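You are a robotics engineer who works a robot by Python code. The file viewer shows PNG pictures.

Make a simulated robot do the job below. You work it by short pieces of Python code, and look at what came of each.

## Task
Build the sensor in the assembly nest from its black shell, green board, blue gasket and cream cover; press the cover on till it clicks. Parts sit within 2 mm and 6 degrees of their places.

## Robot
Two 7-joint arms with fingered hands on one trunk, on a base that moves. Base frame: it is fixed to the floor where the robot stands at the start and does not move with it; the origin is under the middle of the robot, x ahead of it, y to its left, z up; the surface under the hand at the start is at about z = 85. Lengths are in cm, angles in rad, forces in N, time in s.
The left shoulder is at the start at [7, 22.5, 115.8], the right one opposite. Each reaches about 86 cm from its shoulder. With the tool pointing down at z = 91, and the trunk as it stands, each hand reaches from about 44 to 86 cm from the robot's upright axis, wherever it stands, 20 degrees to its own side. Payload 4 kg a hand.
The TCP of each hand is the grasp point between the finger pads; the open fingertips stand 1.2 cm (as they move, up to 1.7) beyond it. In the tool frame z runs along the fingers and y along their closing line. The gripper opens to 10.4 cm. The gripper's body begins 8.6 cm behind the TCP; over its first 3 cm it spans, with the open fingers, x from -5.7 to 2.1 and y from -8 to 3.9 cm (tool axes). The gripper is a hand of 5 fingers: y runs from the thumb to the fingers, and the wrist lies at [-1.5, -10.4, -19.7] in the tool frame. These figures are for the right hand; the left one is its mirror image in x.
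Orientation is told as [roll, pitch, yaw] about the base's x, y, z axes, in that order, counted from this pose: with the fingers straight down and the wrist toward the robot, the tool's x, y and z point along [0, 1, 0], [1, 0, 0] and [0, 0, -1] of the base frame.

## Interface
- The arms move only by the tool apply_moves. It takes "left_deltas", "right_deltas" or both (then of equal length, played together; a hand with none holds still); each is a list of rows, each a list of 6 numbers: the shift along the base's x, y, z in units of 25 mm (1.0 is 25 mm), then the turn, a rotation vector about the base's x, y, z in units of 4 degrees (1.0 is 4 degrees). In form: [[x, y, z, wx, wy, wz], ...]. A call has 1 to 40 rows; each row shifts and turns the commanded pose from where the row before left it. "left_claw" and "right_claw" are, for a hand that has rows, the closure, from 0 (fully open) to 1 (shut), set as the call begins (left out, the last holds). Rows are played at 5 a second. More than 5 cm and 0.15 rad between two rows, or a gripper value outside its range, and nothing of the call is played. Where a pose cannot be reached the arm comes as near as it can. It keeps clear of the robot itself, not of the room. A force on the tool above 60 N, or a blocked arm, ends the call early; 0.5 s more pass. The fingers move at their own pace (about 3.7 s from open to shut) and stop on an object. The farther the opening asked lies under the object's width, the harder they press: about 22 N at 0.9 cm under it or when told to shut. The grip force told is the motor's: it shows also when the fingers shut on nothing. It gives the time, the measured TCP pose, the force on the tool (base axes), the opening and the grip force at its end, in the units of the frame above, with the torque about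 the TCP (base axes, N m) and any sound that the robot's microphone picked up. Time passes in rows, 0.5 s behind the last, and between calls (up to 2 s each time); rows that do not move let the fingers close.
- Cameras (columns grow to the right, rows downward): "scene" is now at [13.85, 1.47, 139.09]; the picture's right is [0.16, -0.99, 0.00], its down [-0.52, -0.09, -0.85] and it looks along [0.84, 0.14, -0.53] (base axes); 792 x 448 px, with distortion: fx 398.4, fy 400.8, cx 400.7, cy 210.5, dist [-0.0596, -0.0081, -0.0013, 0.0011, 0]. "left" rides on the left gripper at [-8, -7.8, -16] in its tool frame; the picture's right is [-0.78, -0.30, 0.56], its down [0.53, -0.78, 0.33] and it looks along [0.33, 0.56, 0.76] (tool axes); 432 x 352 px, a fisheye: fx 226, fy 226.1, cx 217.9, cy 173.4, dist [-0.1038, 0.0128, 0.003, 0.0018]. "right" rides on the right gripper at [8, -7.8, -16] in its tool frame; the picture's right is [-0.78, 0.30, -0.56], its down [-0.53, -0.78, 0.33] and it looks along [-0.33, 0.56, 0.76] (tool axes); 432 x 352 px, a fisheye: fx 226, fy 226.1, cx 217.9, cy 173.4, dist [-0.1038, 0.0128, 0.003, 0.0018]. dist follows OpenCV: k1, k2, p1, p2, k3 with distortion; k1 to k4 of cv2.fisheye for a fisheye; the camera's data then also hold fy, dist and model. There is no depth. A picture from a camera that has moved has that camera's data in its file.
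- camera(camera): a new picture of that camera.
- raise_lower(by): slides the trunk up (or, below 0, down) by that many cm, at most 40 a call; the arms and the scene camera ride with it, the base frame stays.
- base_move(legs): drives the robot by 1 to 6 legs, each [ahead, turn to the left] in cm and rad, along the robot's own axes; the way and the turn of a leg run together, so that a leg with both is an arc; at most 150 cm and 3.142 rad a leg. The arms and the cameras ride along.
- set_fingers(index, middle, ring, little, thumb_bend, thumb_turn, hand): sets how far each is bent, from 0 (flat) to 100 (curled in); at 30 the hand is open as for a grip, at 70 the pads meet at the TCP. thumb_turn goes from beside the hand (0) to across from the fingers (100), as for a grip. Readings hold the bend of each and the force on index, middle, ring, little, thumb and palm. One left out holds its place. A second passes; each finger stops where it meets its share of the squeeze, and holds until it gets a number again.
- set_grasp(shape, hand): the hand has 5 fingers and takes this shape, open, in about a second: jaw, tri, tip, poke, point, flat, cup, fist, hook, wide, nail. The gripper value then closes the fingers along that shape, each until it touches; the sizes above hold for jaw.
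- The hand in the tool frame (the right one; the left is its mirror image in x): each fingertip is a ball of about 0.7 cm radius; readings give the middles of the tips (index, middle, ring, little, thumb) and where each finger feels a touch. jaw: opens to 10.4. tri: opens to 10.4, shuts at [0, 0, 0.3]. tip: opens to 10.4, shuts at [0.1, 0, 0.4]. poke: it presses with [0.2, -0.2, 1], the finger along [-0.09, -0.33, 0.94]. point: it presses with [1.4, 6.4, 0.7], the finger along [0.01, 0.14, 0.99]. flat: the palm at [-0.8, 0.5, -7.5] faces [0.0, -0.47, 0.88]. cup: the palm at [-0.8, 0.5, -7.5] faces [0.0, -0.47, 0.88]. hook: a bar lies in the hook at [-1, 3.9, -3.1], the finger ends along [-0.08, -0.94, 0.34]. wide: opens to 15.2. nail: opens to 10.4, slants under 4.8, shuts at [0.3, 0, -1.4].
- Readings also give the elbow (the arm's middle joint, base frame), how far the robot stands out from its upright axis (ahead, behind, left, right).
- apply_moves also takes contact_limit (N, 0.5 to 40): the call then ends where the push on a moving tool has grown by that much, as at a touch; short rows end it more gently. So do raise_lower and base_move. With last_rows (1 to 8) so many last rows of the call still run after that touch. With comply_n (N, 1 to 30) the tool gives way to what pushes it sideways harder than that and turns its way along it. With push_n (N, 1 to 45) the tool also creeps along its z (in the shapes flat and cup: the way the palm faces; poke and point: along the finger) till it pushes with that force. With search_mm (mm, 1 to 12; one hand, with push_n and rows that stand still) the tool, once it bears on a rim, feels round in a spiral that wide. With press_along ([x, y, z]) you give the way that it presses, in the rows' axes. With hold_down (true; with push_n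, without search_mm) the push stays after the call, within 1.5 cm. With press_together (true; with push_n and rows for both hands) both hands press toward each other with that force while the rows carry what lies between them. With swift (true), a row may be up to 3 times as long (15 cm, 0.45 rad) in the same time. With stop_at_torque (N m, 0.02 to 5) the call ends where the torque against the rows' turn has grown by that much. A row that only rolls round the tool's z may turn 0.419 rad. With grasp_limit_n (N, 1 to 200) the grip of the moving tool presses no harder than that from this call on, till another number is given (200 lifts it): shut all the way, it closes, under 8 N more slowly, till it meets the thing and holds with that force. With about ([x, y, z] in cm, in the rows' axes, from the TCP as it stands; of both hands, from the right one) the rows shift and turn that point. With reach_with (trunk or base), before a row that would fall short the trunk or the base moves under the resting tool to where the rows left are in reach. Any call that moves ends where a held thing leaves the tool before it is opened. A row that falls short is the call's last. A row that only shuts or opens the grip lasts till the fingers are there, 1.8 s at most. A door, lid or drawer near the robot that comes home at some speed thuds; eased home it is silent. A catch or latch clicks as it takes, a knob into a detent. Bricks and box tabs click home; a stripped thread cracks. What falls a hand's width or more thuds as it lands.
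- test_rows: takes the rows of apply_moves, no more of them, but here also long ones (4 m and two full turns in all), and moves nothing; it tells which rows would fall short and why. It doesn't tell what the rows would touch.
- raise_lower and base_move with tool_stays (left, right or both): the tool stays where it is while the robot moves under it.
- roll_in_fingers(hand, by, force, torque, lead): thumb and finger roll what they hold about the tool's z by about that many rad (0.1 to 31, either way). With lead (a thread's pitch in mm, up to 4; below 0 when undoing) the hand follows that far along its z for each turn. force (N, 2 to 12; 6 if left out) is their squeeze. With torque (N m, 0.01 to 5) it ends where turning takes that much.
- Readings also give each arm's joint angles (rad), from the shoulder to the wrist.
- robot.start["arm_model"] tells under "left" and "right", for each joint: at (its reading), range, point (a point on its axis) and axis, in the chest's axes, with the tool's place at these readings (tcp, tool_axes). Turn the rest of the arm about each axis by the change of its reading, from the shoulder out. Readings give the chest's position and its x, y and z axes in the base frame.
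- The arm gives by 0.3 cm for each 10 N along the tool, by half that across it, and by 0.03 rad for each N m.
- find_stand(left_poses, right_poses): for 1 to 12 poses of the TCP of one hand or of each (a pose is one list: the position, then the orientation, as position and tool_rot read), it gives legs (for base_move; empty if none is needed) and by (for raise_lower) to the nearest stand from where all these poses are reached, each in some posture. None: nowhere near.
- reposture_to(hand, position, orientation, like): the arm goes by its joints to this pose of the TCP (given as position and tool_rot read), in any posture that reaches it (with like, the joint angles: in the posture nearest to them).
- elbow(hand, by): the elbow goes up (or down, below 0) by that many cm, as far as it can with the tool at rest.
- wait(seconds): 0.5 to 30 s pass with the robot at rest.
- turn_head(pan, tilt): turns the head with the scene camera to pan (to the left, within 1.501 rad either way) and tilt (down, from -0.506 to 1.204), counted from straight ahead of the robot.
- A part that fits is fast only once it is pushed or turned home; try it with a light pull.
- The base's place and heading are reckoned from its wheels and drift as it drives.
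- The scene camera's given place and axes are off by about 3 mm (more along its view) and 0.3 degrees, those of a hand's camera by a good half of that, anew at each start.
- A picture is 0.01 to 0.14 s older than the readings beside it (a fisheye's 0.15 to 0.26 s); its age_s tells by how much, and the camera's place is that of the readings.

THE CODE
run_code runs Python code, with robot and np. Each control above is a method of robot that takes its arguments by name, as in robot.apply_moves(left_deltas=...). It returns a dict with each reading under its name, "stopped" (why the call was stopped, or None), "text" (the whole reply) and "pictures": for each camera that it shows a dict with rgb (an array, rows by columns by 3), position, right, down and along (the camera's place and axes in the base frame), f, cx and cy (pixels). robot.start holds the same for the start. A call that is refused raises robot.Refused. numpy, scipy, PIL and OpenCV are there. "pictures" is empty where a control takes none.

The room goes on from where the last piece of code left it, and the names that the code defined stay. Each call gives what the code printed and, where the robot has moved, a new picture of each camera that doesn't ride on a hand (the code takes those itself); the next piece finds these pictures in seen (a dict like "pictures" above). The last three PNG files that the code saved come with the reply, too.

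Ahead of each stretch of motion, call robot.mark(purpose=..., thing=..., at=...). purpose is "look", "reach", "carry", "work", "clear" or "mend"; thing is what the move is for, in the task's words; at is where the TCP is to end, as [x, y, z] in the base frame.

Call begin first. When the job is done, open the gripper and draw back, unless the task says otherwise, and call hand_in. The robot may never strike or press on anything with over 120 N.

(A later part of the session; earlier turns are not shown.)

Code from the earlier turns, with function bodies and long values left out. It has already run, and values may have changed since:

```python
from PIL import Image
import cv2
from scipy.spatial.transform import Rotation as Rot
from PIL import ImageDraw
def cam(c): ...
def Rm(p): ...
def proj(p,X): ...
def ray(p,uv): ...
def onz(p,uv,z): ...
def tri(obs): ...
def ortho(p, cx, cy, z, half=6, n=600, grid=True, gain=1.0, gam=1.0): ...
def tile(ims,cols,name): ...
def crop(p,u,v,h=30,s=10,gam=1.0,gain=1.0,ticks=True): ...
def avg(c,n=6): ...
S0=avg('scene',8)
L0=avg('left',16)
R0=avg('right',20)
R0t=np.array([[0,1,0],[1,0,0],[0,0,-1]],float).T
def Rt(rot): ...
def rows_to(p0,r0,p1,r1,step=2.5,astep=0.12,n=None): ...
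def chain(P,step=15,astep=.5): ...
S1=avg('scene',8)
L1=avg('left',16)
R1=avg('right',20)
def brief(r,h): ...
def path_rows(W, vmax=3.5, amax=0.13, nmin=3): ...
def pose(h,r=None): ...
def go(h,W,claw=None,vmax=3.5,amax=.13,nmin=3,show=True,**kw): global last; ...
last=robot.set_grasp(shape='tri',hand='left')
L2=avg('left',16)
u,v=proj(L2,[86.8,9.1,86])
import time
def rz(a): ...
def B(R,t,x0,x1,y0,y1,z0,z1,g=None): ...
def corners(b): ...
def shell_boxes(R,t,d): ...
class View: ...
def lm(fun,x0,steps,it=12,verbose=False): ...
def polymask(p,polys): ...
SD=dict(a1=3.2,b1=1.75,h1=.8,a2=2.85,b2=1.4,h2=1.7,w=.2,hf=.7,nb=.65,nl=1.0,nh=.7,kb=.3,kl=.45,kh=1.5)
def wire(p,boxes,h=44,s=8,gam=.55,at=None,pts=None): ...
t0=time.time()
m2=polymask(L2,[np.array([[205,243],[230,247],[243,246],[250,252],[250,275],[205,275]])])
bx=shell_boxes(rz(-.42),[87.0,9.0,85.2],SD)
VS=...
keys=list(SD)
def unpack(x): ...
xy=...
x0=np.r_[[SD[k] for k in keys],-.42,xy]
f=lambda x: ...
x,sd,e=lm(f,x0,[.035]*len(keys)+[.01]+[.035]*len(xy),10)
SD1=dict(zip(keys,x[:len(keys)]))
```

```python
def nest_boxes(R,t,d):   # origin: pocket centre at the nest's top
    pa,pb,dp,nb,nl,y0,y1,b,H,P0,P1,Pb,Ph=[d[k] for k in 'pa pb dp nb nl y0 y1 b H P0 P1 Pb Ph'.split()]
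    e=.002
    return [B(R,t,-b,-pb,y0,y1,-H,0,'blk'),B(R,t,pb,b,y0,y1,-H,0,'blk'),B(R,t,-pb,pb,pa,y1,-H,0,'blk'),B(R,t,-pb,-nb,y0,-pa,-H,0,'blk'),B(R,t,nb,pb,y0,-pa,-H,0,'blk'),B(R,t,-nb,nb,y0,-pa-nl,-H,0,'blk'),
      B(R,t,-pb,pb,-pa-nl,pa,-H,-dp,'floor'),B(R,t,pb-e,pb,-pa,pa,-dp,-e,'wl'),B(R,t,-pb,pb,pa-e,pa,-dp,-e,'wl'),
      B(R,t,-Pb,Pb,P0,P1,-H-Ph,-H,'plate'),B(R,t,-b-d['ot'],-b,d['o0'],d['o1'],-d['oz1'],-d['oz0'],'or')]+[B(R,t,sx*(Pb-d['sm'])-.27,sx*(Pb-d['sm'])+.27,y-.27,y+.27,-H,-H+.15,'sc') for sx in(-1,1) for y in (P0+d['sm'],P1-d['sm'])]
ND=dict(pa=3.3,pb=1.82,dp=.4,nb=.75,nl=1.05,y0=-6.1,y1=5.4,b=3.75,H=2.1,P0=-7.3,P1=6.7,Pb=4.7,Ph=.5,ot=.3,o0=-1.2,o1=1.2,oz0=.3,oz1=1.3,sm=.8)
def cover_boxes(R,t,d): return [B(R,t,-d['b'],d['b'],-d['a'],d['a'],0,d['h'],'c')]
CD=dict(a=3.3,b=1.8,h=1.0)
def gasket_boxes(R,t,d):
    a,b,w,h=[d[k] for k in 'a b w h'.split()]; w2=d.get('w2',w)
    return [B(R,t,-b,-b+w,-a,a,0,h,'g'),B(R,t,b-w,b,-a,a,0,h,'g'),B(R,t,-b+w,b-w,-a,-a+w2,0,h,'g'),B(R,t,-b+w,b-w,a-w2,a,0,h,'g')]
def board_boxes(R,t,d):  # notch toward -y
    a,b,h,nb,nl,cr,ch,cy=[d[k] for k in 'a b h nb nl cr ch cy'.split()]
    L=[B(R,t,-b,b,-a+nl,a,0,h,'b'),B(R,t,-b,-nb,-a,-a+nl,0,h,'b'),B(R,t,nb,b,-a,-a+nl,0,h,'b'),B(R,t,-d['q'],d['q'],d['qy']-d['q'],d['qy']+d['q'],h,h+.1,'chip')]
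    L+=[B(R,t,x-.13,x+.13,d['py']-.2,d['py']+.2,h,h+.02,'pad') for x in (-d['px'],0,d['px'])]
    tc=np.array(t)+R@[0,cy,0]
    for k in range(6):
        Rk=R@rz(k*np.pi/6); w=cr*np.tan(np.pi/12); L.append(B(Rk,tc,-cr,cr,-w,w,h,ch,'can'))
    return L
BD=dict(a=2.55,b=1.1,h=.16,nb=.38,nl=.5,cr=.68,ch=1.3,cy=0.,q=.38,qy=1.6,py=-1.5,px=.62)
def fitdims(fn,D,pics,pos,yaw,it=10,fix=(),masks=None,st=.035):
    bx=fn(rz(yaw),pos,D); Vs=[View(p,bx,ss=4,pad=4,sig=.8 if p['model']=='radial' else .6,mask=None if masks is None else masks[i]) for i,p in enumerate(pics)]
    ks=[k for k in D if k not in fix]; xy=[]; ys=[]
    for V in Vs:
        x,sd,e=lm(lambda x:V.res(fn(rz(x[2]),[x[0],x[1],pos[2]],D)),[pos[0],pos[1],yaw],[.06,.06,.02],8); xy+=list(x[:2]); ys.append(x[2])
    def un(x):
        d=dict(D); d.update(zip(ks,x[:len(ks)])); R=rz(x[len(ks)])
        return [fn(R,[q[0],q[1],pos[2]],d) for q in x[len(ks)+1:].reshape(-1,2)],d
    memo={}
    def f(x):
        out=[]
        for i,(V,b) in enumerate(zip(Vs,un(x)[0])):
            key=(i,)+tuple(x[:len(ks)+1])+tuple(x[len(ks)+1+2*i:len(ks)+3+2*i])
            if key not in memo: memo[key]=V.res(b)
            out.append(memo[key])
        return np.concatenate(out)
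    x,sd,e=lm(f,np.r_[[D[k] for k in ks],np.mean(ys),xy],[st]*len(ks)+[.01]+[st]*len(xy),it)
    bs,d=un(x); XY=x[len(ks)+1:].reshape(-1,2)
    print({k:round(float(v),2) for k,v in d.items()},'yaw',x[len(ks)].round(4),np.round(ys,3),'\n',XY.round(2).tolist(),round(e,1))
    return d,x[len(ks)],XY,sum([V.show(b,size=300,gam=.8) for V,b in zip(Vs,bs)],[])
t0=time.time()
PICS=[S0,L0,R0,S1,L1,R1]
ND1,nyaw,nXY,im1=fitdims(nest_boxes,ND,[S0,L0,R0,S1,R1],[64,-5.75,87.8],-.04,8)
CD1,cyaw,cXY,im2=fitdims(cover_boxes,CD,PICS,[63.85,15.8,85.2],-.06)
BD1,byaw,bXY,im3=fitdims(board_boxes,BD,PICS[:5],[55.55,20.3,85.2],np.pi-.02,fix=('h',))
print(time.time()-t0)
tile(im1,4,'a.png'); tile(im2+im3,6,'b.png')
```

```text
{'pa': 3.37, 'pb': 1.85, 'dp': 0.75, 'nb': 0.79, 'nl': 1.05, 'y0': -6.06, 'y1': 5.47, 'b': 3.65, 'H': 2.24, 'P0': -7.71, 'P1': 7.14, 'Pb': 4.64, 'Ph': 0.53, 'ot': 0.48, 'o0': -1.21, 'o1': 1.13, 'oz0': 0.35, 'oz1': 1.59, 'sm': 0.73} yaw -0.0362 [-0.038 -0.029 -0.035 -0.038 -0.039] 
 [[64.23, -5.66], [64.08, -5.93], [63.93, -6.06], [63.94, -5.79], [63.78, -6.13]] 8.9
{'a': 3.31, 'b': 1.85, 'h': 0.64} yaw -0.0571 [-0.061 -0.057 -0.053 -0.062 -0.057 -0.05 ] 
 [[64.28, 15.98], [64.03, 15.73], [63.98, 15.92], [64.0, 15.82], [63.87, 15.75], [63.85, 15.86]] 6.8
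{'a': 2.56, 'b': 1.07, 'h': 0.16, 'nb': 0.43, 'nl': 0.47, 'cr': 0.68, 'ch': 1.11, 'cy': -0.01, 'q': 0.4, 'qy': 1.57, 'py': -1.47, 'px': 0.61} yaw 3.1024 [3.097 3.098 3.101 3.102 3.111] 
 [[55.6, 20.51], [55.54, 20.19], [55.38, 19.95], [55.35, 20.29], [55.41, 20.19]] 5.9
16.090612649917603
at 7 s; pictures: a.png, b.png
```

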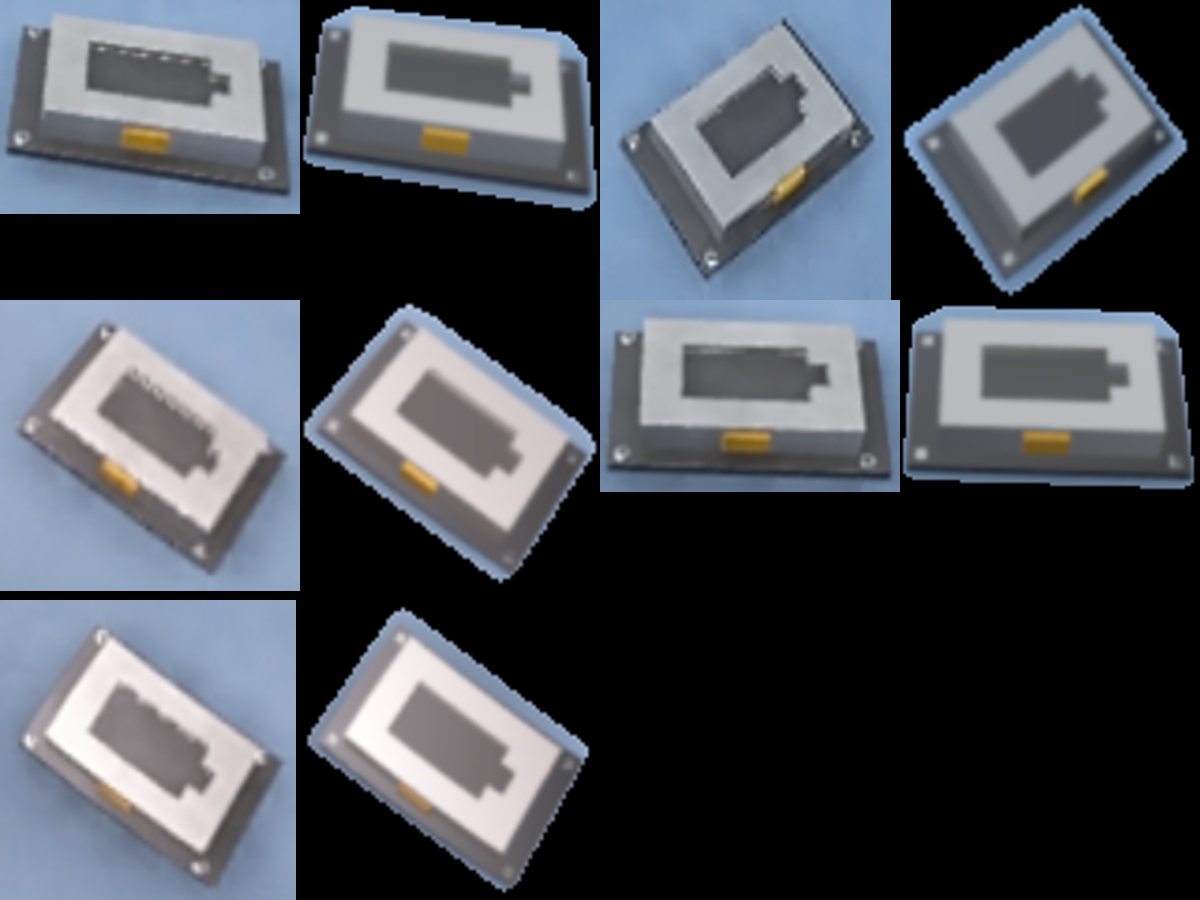

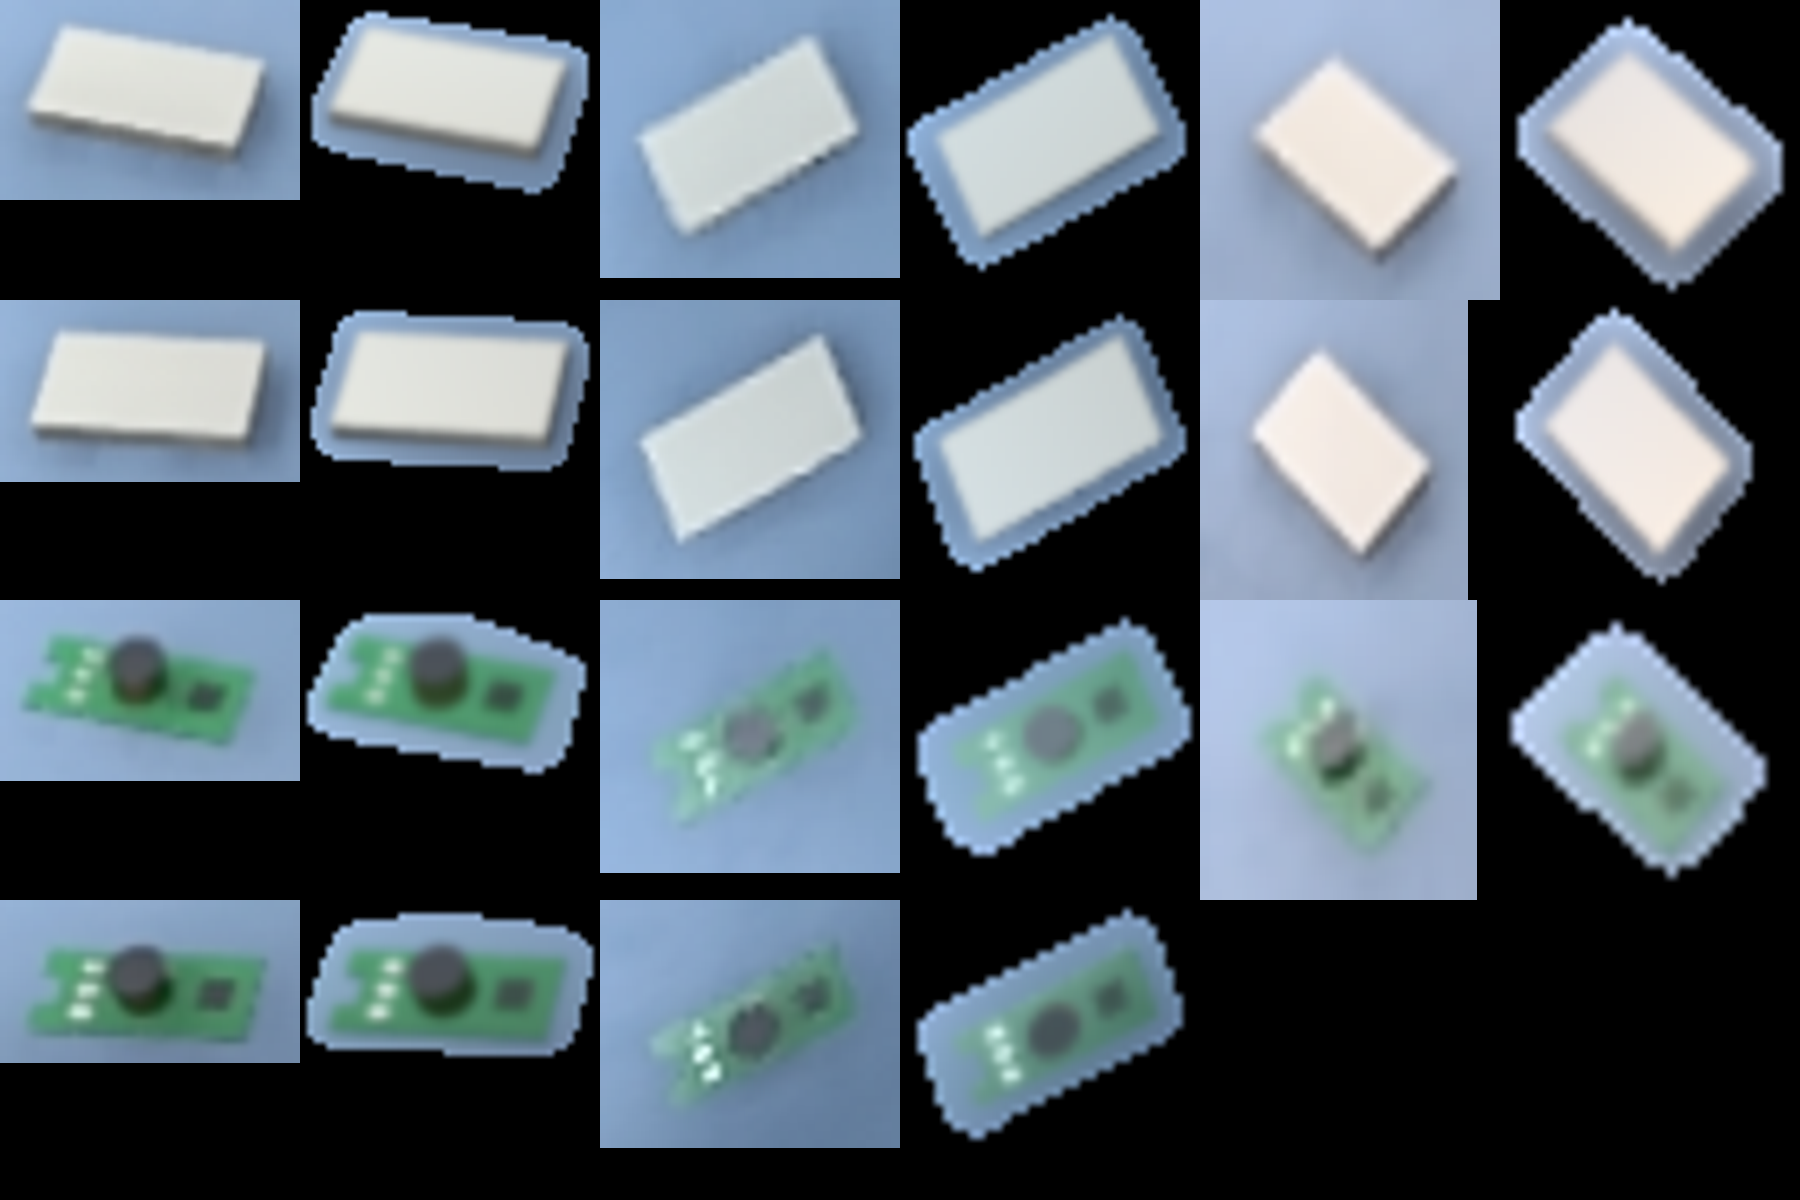

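```python
go('left',[[86.8,8.85,87.3,0,0,-.419]],claw=.5,vmax=2.0)
L3=avg('left',12); L3['tool']=pose('left'); L3['tips']=last['left_fingertips']
def tipsw(h,r=None):
    r=r or last; q=pose(h,r); return q[:3]+np.array(r[h+'_fingertips'])@Rt(q[3:]).T
bx=shell_boxes(rz(-.419),[86.785,8.739,85.2],SD1)
tile([wire(L3,bx,60,7,pts=tipsw('left')),crop(L3,*proj(L3,[86.8,8.8,86]),60,7,gam=.55)],2,'a.png')
```

```text
5 rows
t 8.3 stopped: None
  position [86.98, 8.93, 87.06]
  tool_rot [-0.001, 0.001, -0.417]
  ft_force [0.4, -0.5, -0.4]
  torque [0.01, 0.01, 0.0]
  gripper_width 5.19
  gripper_force 0.1
  finger forces [0.1, 0.0, 0.0, 0.0, 0.1, 0.0]
  fingertips [[-0.84, 3.23, 0.35], [0.87, 3.24, 0.45], [2.42, -0.62, -5.47], [3.63, -0.84, -6.12], [0.01, -3.37, 0.35]]
  joint angles [1.213, 0.145, -0.916, 0.723, 0.887, -1.016, 0.005]
  * left joints allow a turn about the tool's z of [0.349, -1.047]
at 8 s; pictures: scene, a.png
```

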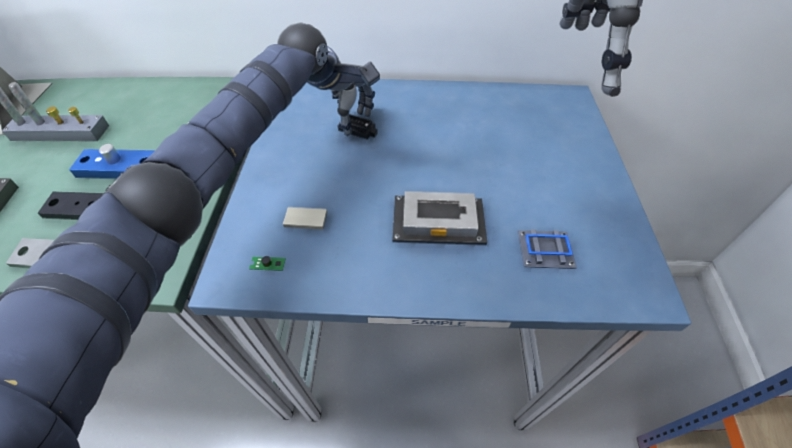

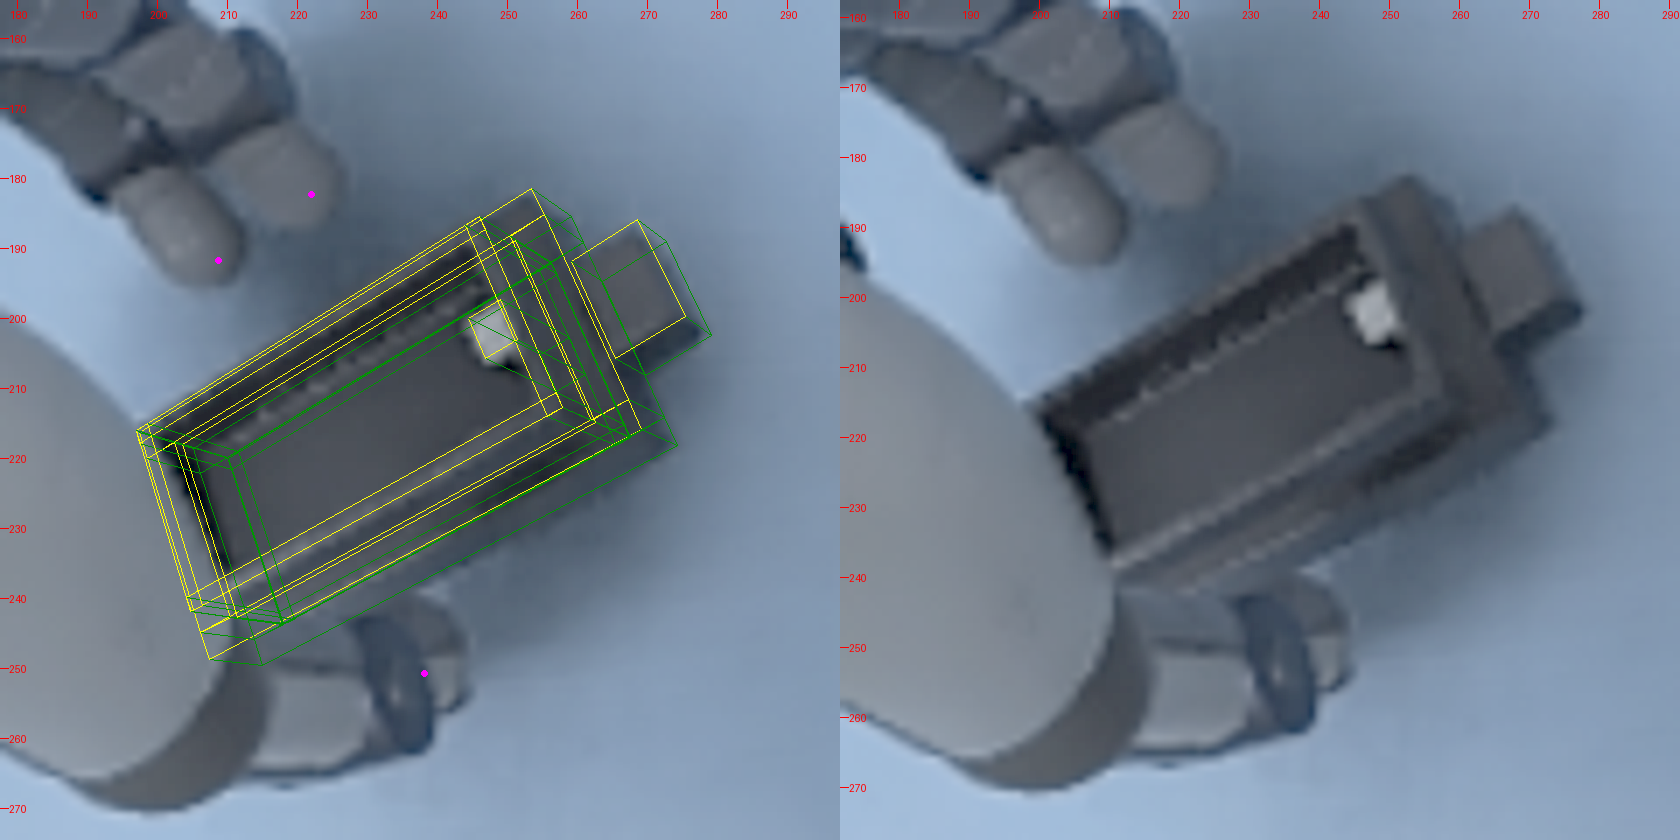

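```python
L0['tool']=np.array([56.39,23.85,117.82,0,0,-.001]); L1['tool']=np.array([67.07,23.87,117.8,0,0,.001])
for p in (L0,L1,L2,L3):
    q=p['tool']; R=Rt(q[3:]); print(p['position'],((p['position']-q[:3])@R).round(3),(Rm(p)@R).round(4).tolist())
for i in range(3):
    r=robot.camera(camera='left'); print(r['text'],r['taken'],r['pictures']['left']['position'])
print(last['text'])
m3=polymask(L3,[np.array([[170,190],[190,205],[200,215],[210,230],[213,242],[222,244],[232,238],[242,238],[250,250],[250,280],[170,280]]),np.array([[190,150],[230,150],[230,185],[222,190],[212,198],[200,198]])])
V=View(L3,bx,mask=m3)
print(lm(lambda x:V.res(shell_boxes(rz(x[2]),[x[0],x[1],85.2],SD1)),[86.8,8.75,-.42],[.04,.04,.01]))
```

```text
[ 48.62  15.67 133.77] [ -8.188  -7.762 -15.95 ] [[-0.7768, -0.2954, 0.5561], [0.5335, -0.7779, 0.332], [0.3346, 0.5546, 0.7619]]
[ 59.4   15.74 133.75] [ -8.122  -7.678 -15.95 ] [[-0.7767, -0.2944, 0.5568], [0.5335, -0.7776, 0.3329], [0.335, 0.5556, 0.761]]
[ 76.54   4.88 107.53] [ -7.953  -7.577 -15.877] [[-0.7752, -0.2955, 0.5583], [0.535, -0.7772, 0.3314], [0.3359, 0.5556, 0.7606]]
[ 76.66   4.73 103.25] [ -8.036  -7.751 -16.174] [[-0.7753, -0.296, 0.5579], [0.5357, -0.7762, 0.3325], [0.3346, 0.5567, 0.7604]]
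taken  [ 76.66   4.73 103.25]
taken  [ 76.66   4.73 103.25]
taken  [ 76.66   4.73 103.25]
time: 8.3
left_position: [86.98, 8.93, 87.06]
left_tool_rot: [-0.001, 0.001, -0.417]
left_ft_force: [0.4, -0.5, -0.4]
left_torque: [0.01, 0.01, 0.0]
left_gripper_width: 5.19
left_gripper_force: 0.1
left_shape: tri
left_bend: [50.0, 50.0, 95.0, 96.0, 50.0, 100.0]
left_finger forces: [0.1, 0.0, 0.0, 0.0, 0.1, 0.0]
left_fingertips: [[-0.84, 3.23, 0.35], [0.87, 3.24, 0.45], [2.42, -0.62, -5.47], [3.63, -0.84, -6.12], [0.01, -3.37, 0.35]]
left_joint angles: [1.213, 0.145, -0.916, 0.723, 0.887, -1.016, 0.005]
left_elbow: [48.94, 25.72, 105.36]
right_position: [58.41, -18.02, 118.1]
right_tool_rot: [0.0, 0.001, 0.003]
right_ft_force: [-0.7, 0.3, 0.2]
right_torque: [0.0, 0.03, 0.0]
right_gripper_width: 10.39
right_gripper_force: 0.1
right_shape: jaw
right_bend: [30.0, 30.0, 30.0, 30.0, 30.0, 97.0]
right_finger forces: [0.0, 0.0, 0.0, 0.1, 0.0, 0.0]
right_fingertips: [[0.63, 5.78, 0.35], [-1.11, 5.86, 0.33], [-2.85, 5.88, 0.05], [-4.33, 5.65, -1.91], [-0.02, -5.9, 0.15]]
right_joint angles: [1.651, 0.749, -0.888, 2.023, -1.84, 1.977, -2.065]
right_elbow: [42.79, -43.8, 119.5]
left joints allow a turn about the tool's z of: [0.349, -1.047]
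trunk travel left (down, up): [-65.3, 28.7]
robot x, y, heading: [10.66, -0.06, 0.006]
stands out: [82.9, 27.0, 33.7, 51.6]
chest position: [10.84, 0.02, 115.82]
chest axes: [[1.0, 0.0014, -0.0002], [-0.0014, 1.0, 0.0], [0.0002, 0.0, 1.0]]
head pan, tilt: [0.0, 0.881]
(array([86.77034479,  8.76556998, -0.42200154]), array([0.00115009, 0.00123938, 0.00044635]), np.float64(7.143133610499648))
at 8 s; pictures: none, as the robot has not moved
```

```python
def orth(M): u,_,vt=np.linalg.svd(M); return u@vt
R0['tool']=np.array([47.58,-18.08,117.98,0,.001,.001]); R1['tool']=np.array([58.40,-18.02,118.1,0,.001,.003])
RC={'left':orth(sum(Rm(p)@Rt(p['tool'][3:]) for p in (L0,L1,L2,L3))),'right':orth(sum(Rm(p)@Rt(p['tool'][3:]) for p in (R0,R1)))}
OC={'left':np.array([-8.03,-7.77,-16.0]),'right':np.array([8.03,-7.77,-16.0])}
def toolRT(h,p):
    R=Rm(p).T@RC[h]; return R,p['position']-R@OC[h]
def cpose(h,p=None):
    p=p or cam(h); R,t=toolRT(h,p)
    return np.r_[t,Rot.from_matrix(R@R0t.T).as_euler('xyz')]
def pose(h,r=None): return cpose(h)
for p in (L0,L1,L2,L3): print(cpose('left',p).round(3),p['tool'])
for p in (R0,R1): print(cpose('right',p).round(3),p['tool'])
def lin(h,d,n,claw=None,w=(0,0,0),still=0,**kw):
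    global last
    a={h+'_deltas':[[float(v)/n/2.5 for v in d]+[float(v)/n/np.radians(4) for v in w]]*n+[[0]*6]*still}
    if claw is not None: a[h+'_claw']=float(claw)
    last=robot.apply_moves(**a,**kw); brief(last,h); print('  cam pose',cpose(h).round(3)); return last
q=cpose('left')
lin('left',[86.8-q[0],8.78-q[1],-1.3],10,contact_limit=2.0)
L4=avg('left',12); L4['tips']=last['left_fingertips']
print(tipsw('left').round(2))
```

```text
[ 5.63760e+01  2.36800e+01  1.17753e+02 -1.00000e-03  1.00000e-03
 -0.00000e+00] [ 5.6390e+01  2.3850e+01  1.1782e+02  0.0000e+00  0.0000e+00 -1.0000e-03]
[ 6.71610e+01  2.37730e+01  1.17747e+02 -1.00000e-03 -0.00000e+00
  2.00000e-03] [6.707e+01 2.387e+01 1.178e+02 0.000e+00 0.000e+00 1.000e-03]
[ 8.6885e+01  9.0500e+00  9.1516e+01 -1.0000e-03  1.0000e-03 -4.1900e-01] [ 8.667e+01  9.040e+00  9.163e+01 -2.000e-03  1.000e-03 -4.190e-01]
[87.016  8.904 87.244 -0.     0.    -0.418] [ 8.698e+01  8.930e+00  8.706e+01 -1.000e-03  1.000e-03 -4.170e-01]
[ 4.76880e+01 -1.79190e+01  1.18008e+02 -1.00000e-03  1.00000e-03
  2.00000e-03] [ 4.7580e+01 -1.8080e+01  1.1798e+02  0.0000e+00  1.0000e-03  1.0000e-03]
[ 5.85820e+01 -1.79800e+01  1.17976e+02  1.00000e-03  1.00000e-03
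  2.00000e-03] [ 5.840e+01 -1.802e+01  1.181e+02  0.000e+00  1.000e-03  3.000e-03]
t 10.9 stopped: stopped in row 10 (left hand): the force on the tool changed by as much as was asked; the commanded pose now lies on the row's line, as far along as the tool got
  position [86.85, 8.81, 86.22]
  tool_rot [-0.001, 0.001, -0.417]
  ft_force [0.4, -0.2, -0.1]
  torque [0.02, 0.02, -0.02]
  gripper_width 5.21
  gripper_force 0.1
  finger forces [0.0, 0.3, 0.0, 0.1, 0.4, 0.0]
  fingertips [[-0.84, 3.23, 0.35], [0.87, 3.24, 0.45], [2.42, -0.62, -5.47], [3.63, -0.84, -6.12], [0.01, -3.37, 0.35]]
  joint angles [1.201, 0.136, -0.916, 0.705, 0.881, -0.995, 0.0]
  * left_touch [None, None, None, None, [-0.4, -3.92, 1.22]]
  * left joints allow a turn about the tool's z of [0.349, -1.047]
  * stopped in row 10 (left hand) the force on the tool changed by as much as was asked; the commanded pose now lies on the row's line, as far along as the tool got
  cam pose [ 8.6794e+01  8.7110e+00  8.6223e+01 -1.0000e-03  2.0000e-03 -4.1900e-01]
[[89.4   6.63 85.87]
 [90.11  8.19 85.76]
 [87.23 11.17 91.69]
 [87.52 12.37 92.34]
 [83.72 10.09 85.88]]
at 11 s; pictures: scene
```

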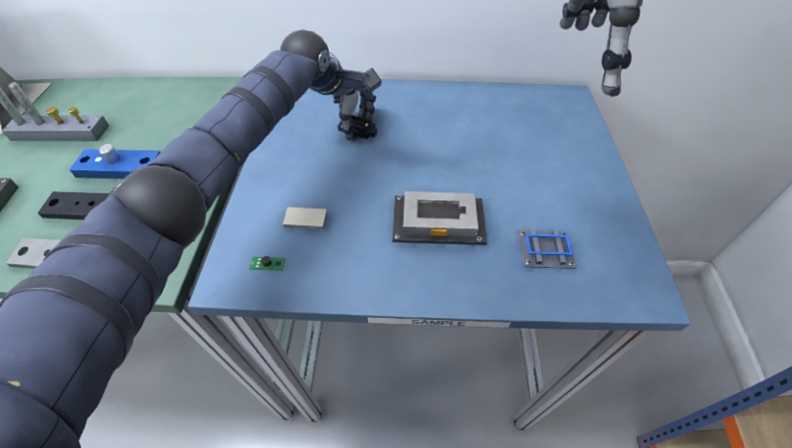

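```python
np.set_printoptions(suppress=True,precision=3)
ZT=85.0
bx=shell_boxes(rz(-.419),[86.89,8.81,ZT],SD1)
V=View(L4,bx,mask=m3)
x,sd,e=lm(lambda x:V.res(shell_boxes(rz(x[2]),[x[0],x[1],ZT],SD1)),[86.89,8.81,-.42],[.04,.04,.01]); print(x,e)
q=cpose('left')
robot.mark(purpose='reach',thing='black shell',at=[86.95,8.8,87.33])
lin('left',[x[0]+.05-q[0],x[1]-.02-q[1],87.33-q[2]],2,claw=.57)
lin('left',[0,0,0],4,claw=1.0,grasp_limit_n=8)
L5=avg('left',12); L5['tips']=last['left_fingertips']
tile([wire(L5,bx,60,7,pts=tipsw('left')),crop(L5,*proj(L5,[86.8,8.8,86]),60,7,gam=.55)],2,'a.png')
```

```text
[86.661  8.825 -0.423] 7.911223186045316
t 11.7 stopped: stopped in row 2 (left hand): the held thing left the tool; the commanded pose is now the measured one
  position [86.69, 8.86, 87.46]
  tool_rot [-0.001, 0.001, -0.417]
  ft_force [0.4, -0.5, -0.7]
  torque [0.01, 0.01, 0.03]
  gripper_width 4.14
  gripper_force 0.0
  finger forces [0.1, 0.1, 0.0, 0.0, 0.1, 0.0]
  fingertips [[-0.93, 2.87, 0.36], [0.9, 2.94, 0.33], [2.42, -0.62, -5.47], [3.59, -0.76, -6.15], [-0.1, -2.93, 0.3]]
  joint angles [1.21, 0.152, -0.913, 0.738, 0.88, -1.023, 0.014]
  * left joints allow a turn about the tool's z of [0.349, -1.047]
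  * stopped in row 2 (left hand) the held thing left the tool; the commanded pose is now the measured one
  cam pose [86.787  8.943 87.419 -0.002  0.001 -0.418]
t 13.5 stopped: None
  position [86.69, 8.83, 87.51]
  tool_rot [-0.001, 0.001, -0.417]
  ft_force [0.0, 0.5, 1.7]
  torque [0.0, -0.03, 0.06]
  gripper_width 2.4
  gripper_force 8.0
  finger forces [4.9, 4.0, 0.1, 0.0, 7.8, 0.0]
  fingertips [[-0.85, 1.74, 0.38], [0.74, 1.9, 0.42], [2.42, -0.68, -6.26], [3.62, -0.71, -6.84], [-0.03, -2.05, 0.33]]
  joint angles [1.21, 0.15, -0.911, 0.738, 0.88, -1.023, 0.014]
  * left_mean force [0.12, -0.12, 0.7]
  * left_touch [[-0.92, 1.43, 0.58], [0.53, 1.64, 0.96], None, None, [0.0, -1.58, 0.41]]
  * right_mean force [-0.17, 0.07, 0.09]
  * left joints allow a turn about the tool's z of [0.349, -1.047]
  cam pose [86.786  8.916 87.463 -0.002  0.    -0.418]
at 14 s; pictures: scene, a.png
```

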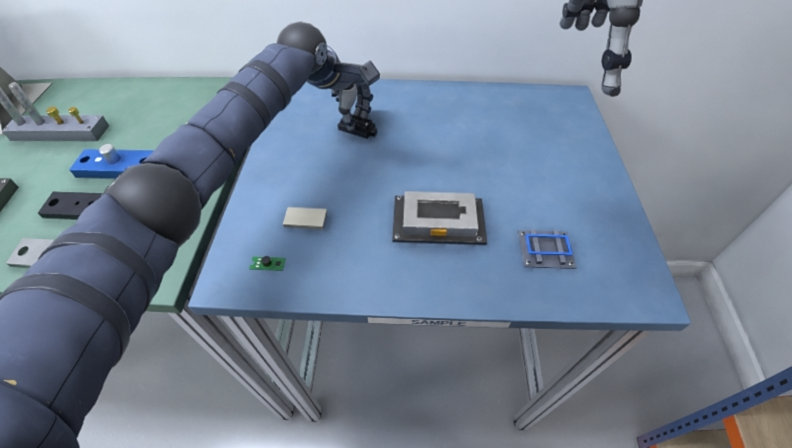

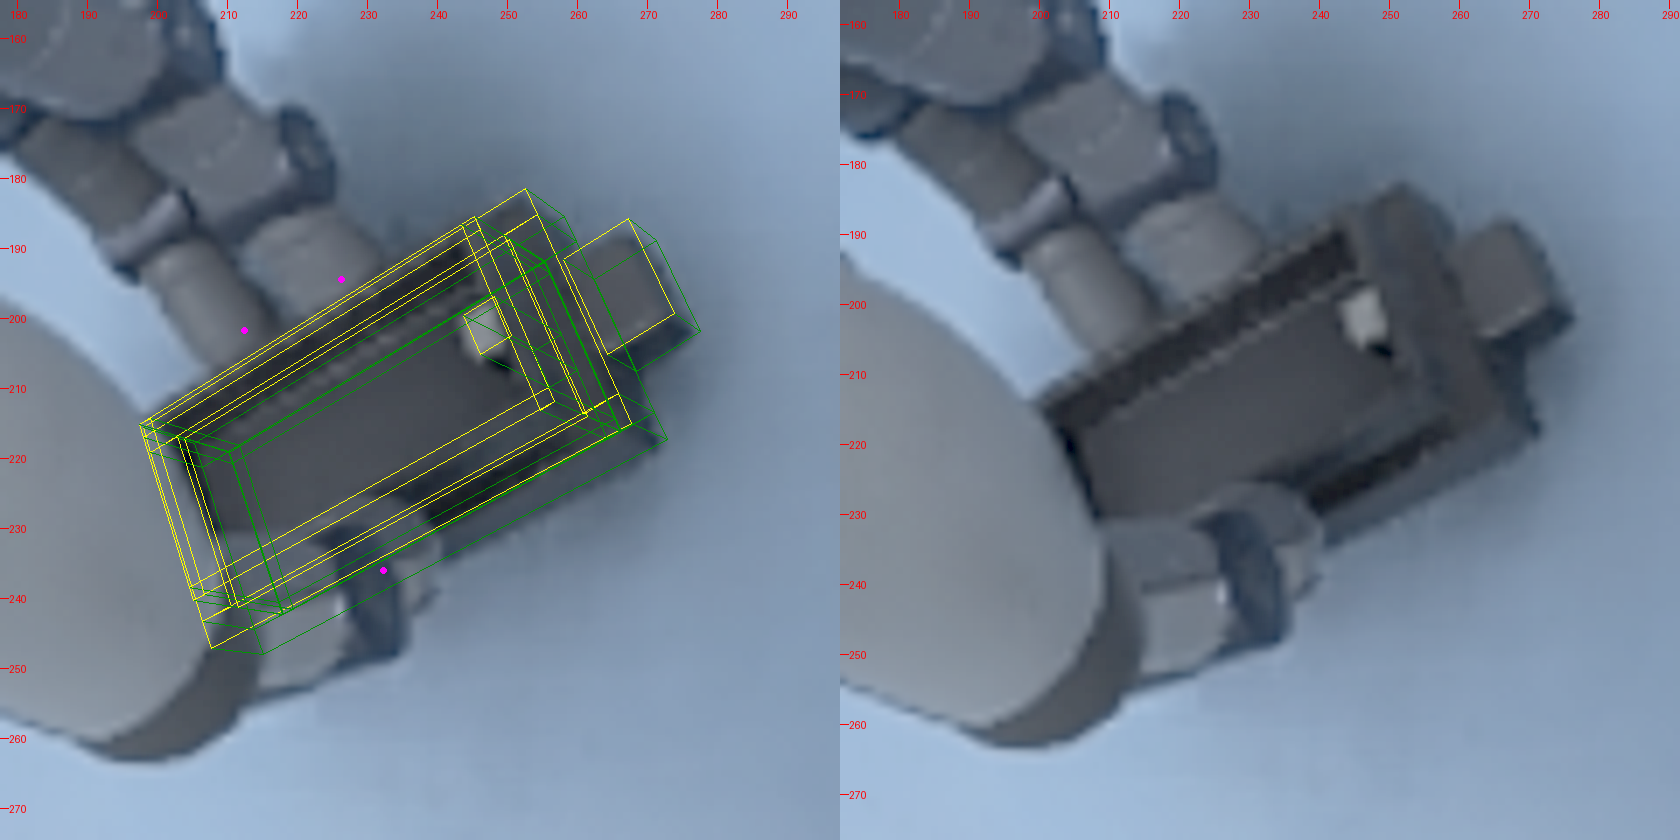

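```python
robot.mark(purpose='carry',thing='black shell',at=[63.9,-6.0,89.5])
q=cpose('left')
go('left',[[q[0],q[1],95,0,0,-.418],[66,-4.7,97,0,0,-.06],[63.85,-6.0,94.5,0,0,-.036]],vmax=3.0)
L6=avg('left',16); L6['tips']=last['left_fingertips']; S6=avg('scene',6); R6=avg('right',16)
print(cpose('left',L6))
NB=nest_boxes(rz(-.036),[63.95,-6.0,87.77],ND1)
tile([wire(L6,NB[:7],80,5,gam=.8),crop(L6,*proj(L6,[63.9,-6,89.5]),66,6,gam=.7)],2,'a.png')
```

```text
14 rows
t 15.8 stopped: stopped in row 9 (left hand): the held thing left the tool; the commanded pose is now the measured one
  position [74.26, 0.64, 95.92]
  tool_rot [-0.002, -0.002, -0.203]
  ft_force [-0.3, -1.1, -0.3]
  torque [-0.03, 0.02, -0.01]
  gripper_width 0.56
  gripper_force 0.0
  finger forces [0.0, 0.0, 0.0, 0.0, 0.1, 0.0]
  fingertips [[-0.9, 0.86, 0.35], [0.98, 0.93, 0.36], [2.54, -0.62, -5.59], [3.67, -0.95, -6.11], [0.0, -1.0, 0.33]]
  joint angles [1.166, 0.216, -0.981, 1.478, 0.627, -1.522, 0.745]
  * left joints allow a turn about the tool's z of [1.745, -1.745]
  * stopped in row 9 (left hand) the held thing left the tool; the commanded pose is now the measured one
[74.328  0.614 96.024 -0.002  0.    -0.203]
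at 16 s; pictures: scene, a.png
```

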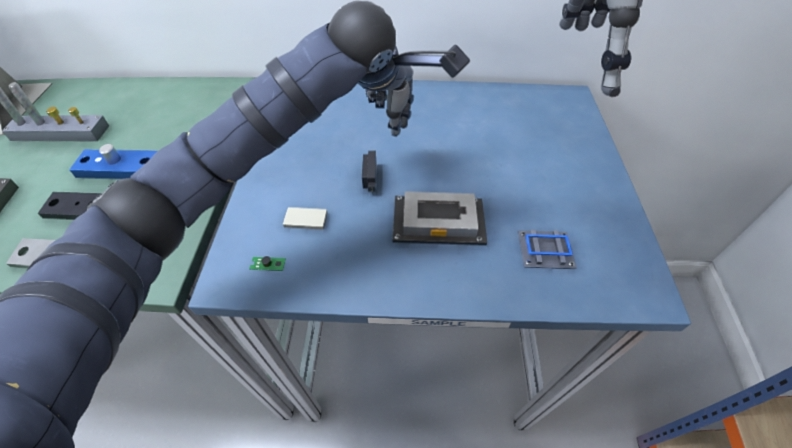

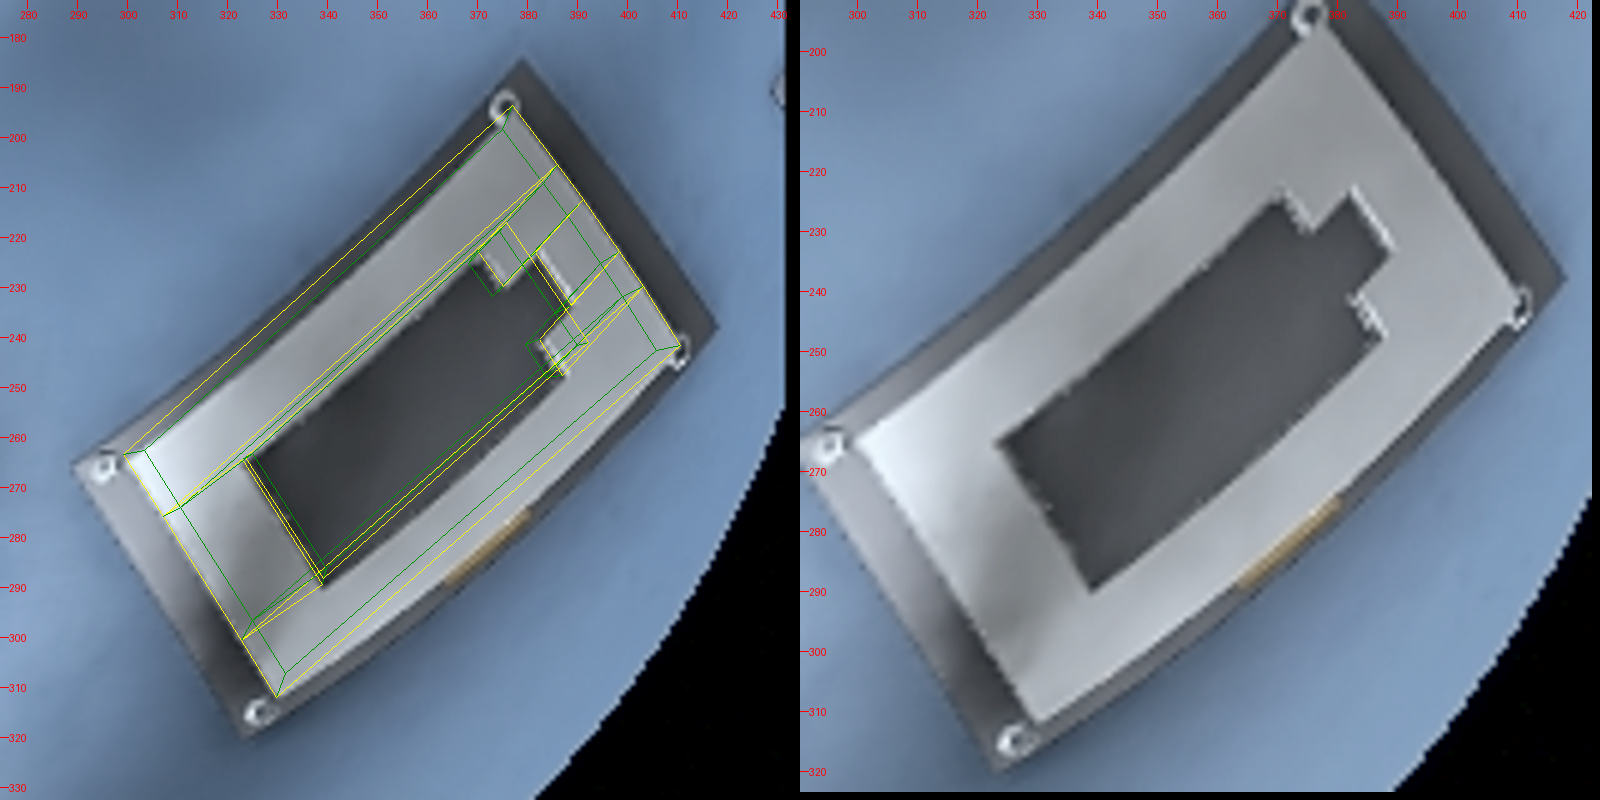

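```python
S7=avg('scene',6); L7=avg('left',16); R7=avg('right',16)
X=onz(S7,[(370,171)],86.7)[0]; print(X)
print(last['text'])
tile([Image.fromarray(L7['rgb']).resize((736,600),Image.BICUBIC),crop(L7,*proj(L7,X),50,6,gam=.55),crop(S7,*proj(S7,X),30,10,gam=.55),crop(R7,*proj(R7,X),20,15,gam=.55)],2,'a.png')
```

```text
[73.517  5.569 86.7  ]
time: 15.8
left_position: [74.26, 0.64, 95.92]
left_tool_rot: [-0.002, -0.002, -0.203]
left_ft_force: [-0.3, -1.1, -0.3]
left_torque: [-0.03, 0.02, -0.01]
left_gripper_width: 0.56
left_gripper_force: 0.0
left_shape: tri
left_bend: [69.0, 69.0, 95.0, 96.0, 67.0, 100.0]
left_finger forces: [0.0, 0.0, 0.0, 0.0, 0.1, 0.0]
left_fingertips: [[-0.9, 0.86, 0.35], [0.98, 0.93, 0.36], [2.54, -0.62, -5.59], [3.67, -0.95, -6.11], [0.0, -1.0, 0.33]]
left_joint angles: [1.166, 0.216, -0.981, 1.478, 0.627, -1.522, 0.745]
left_elbow: [48.11, 27.89, 103.95]
right_position: [58.43, -18.0, 118.09]
right_tool_rot: [0.0, 0.001, 0.003]
right_ft_force: [0.3, 0.9, 0.8]
right_torque: [-0.03, -0.01, 0.0]
right_gripper_width: 10.39
right_gripper_force: 0.1
right_shape: jaw
right_bend: [30.0, 30.0, 30.0, 30.0, 30.0, 97.0]
right_finger forces: [0.0, 0.0, 0.1, 0.1, 0.0, 0.0]
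right_fingertips: [[0.63, 5.78, 0.35], [-1.11, 5.86, 0.33], [-2.85, 5.88, 0.05], [-4.33, 5.65, -1.91], [-0.02, -5.9, 0.15]]
right_joint angles: [1.649, 0.75, -0.888, 2.023, -1.84, 1.977, -2.065]
right_elbow: [42.79, -43.8, 119.5]
left joints allow a turn about the tool's z of: [1.745, -1.745]
trunk travel left (down, up): [-65.4, 28.6]
robot x, y, heading: [10.66, -0.06, 0.006]
stands out: [68.7, 27.0, 35.6, 51.6]
chest position: [10.81, 0.01, 115.77]
chest axes: [[1.0, 0.0015, -0.0004], [-0.0015, 1.0, -0.0001], [0.0004, 0.0001, 1.0]]
head pan, tilt: [0.0, 0.881]
stopped in row 9 (left hand): the held thing left the tool; the commanded pose is now the measured one
at 16 s; pictures: a.png
```

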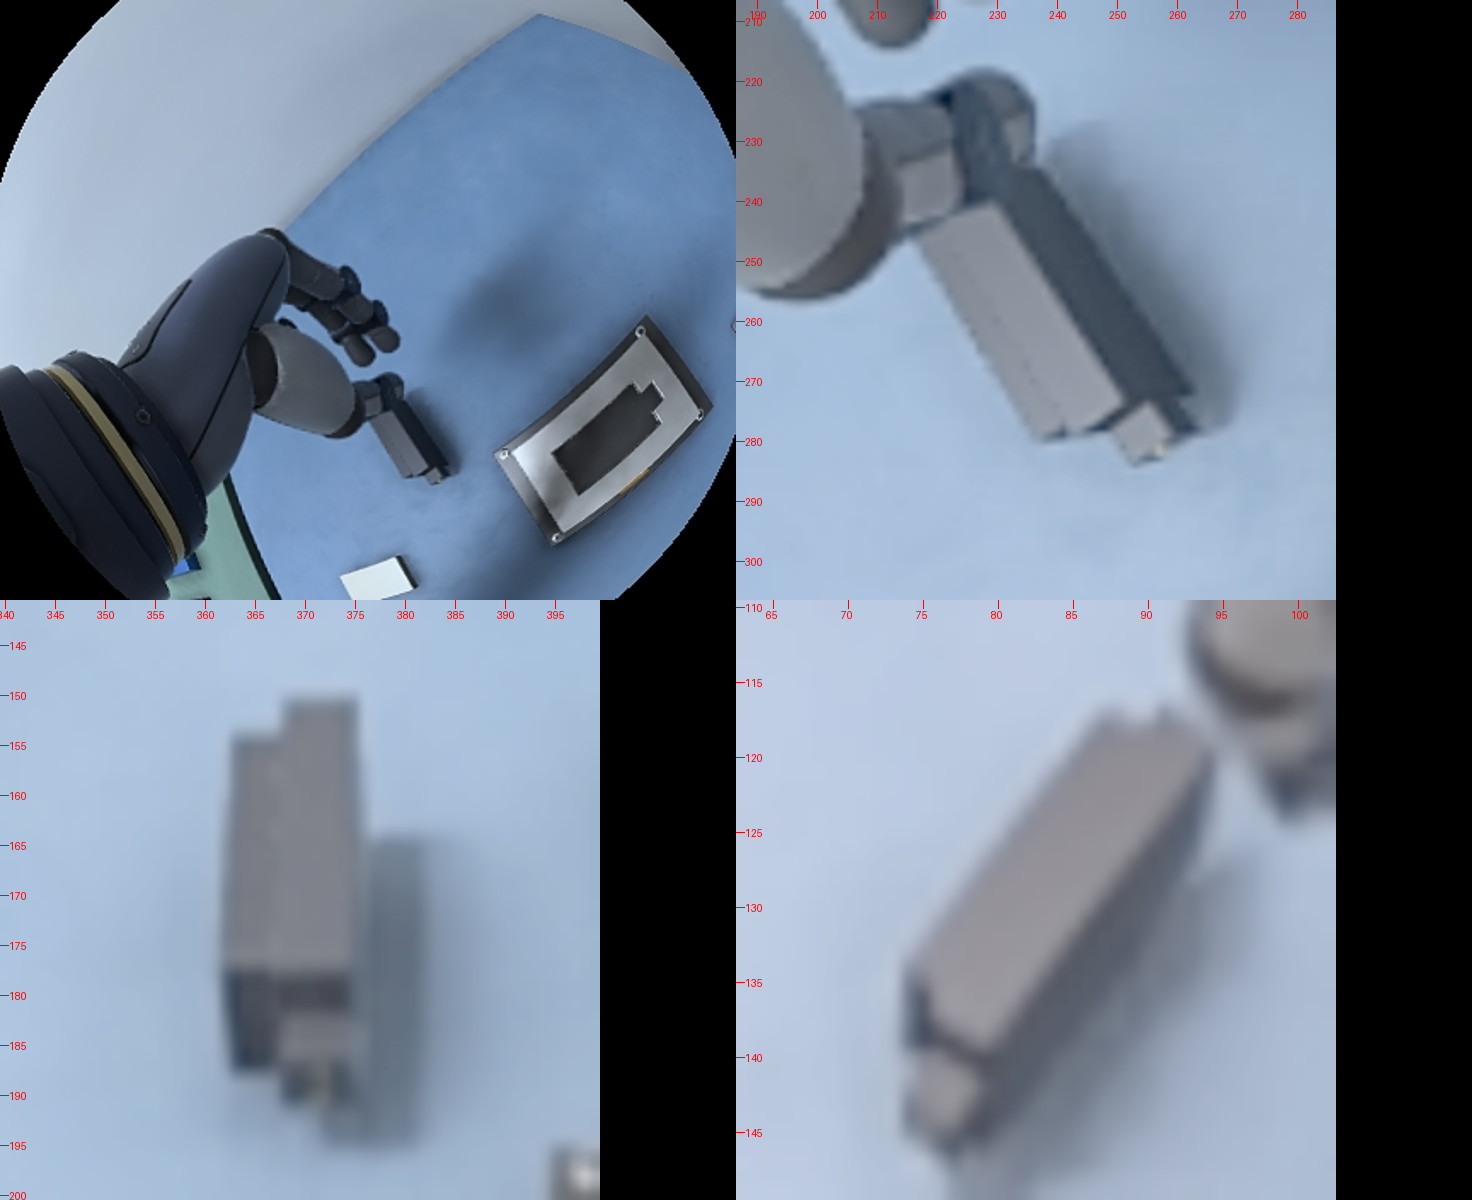

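```python
# object z -> +y, object y -> +x, object x = y cross z
Rside=np.array([np.cross([1,0,0],[0,1,0]),[1,0,0],[0,1,0]],float).T
m7=polymask(L7,[np.array([[180,200],[240,200],[239,232],[233,237],[229,241],[216,247],[200,260],[180,260]])])
m7r=polymask(R7,[np.array([[91,105],[110,105],[110,127],[97,126],[92,116]])])
bx=shell_boxes(rz(.1)@Rside,[73.7,4.7,86.76],SD1)
VV=[View(L7,bx,mask=m7,pad=4),View(S7,bx,sig=.7,pad=4,ss=5),View(R7,bx,mask=m7r,pad=4,ss=5,sig=.7)]
xy=[]
for V in VV:
    x,sd,e=lm(lambda x:V.res(shell_boxes(rz(x[2])@Rside,[x[0],x[1],86.76],SD1)),[73.7,4.7,.1],[.06,.06,.02]); print(x,e); xy+=list(x[:2]); yw=x[2]
ks=['a1','b1','h1','a2','b2','h2','nb','nl','nh']
def un(x):
    d=dict(SD1); d.update(zip(ks,x)); R=rz(x[9])@Rside
    return [shell_boxes(R,[q[0],q[1],86.76],d) for q in x[10:].reshape(-1,2)]
x,sd,e=lm(lambda x:np.concatenate([V.res(b) for V,b in zip(VV,un(x))]),np.r_[[SD1[k] for k in ks],yw,xy],[.03]*9+[.01]+[.03]*6)
print(dict(zip(ks,x.round(3))),x[9:],e); xside=x
tile(sum([V.show(b,size=420) for V,b in zip(VV,un(x))],[]),4,'a.png')
q=cpose('left')
W=[q,[74,4.5,94,0,0,-1.46],[73.7,4.3,88.6,0,0,-1.46],[73.5,2.2,88.9,0,0,-1.46],[73.5,2.8,86.3,0,0,-1.46],[73.5,2.8,91,0,0,-1.46],[64,-6,91,0,0,-.04]]
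print(robot.test_rows(left_deltas=path_rows(W,5,.2))['text'])
```

```text
[73.393  4.521  0.04 ] 7.6103940155367304
[73.497  4.735  0.015] 8.866078308694624
[73.396  4.423  0.031] 8.41983849081297
{'a1': np.float64(3.327), 'b1': np.float64(1.794), 'h1': np.float64(1.307), 'a2': np.float64(2.847), 'b2': np.float64(1.37), 'h2': np.float64(2.265), 'nb': np.float64(0.698), 'nl': np.float64(0.96), 'nh': np.float64(1.18)} [ 0.025 73.426  4.442 73.513  4.594 73.451  4.331] 6.66594387624094
every row is in reach
left fingertips at the last pose, as now bent (base frame): [[64.8, -6.9, 90.6], [64.9, -5.1, 90.6], [63.3, -3.5, 96.6], [63.2, -2.4, 97.2], [62.9, -6.0, 90.7]]
at 16 s; pictures: scene, a.png
```

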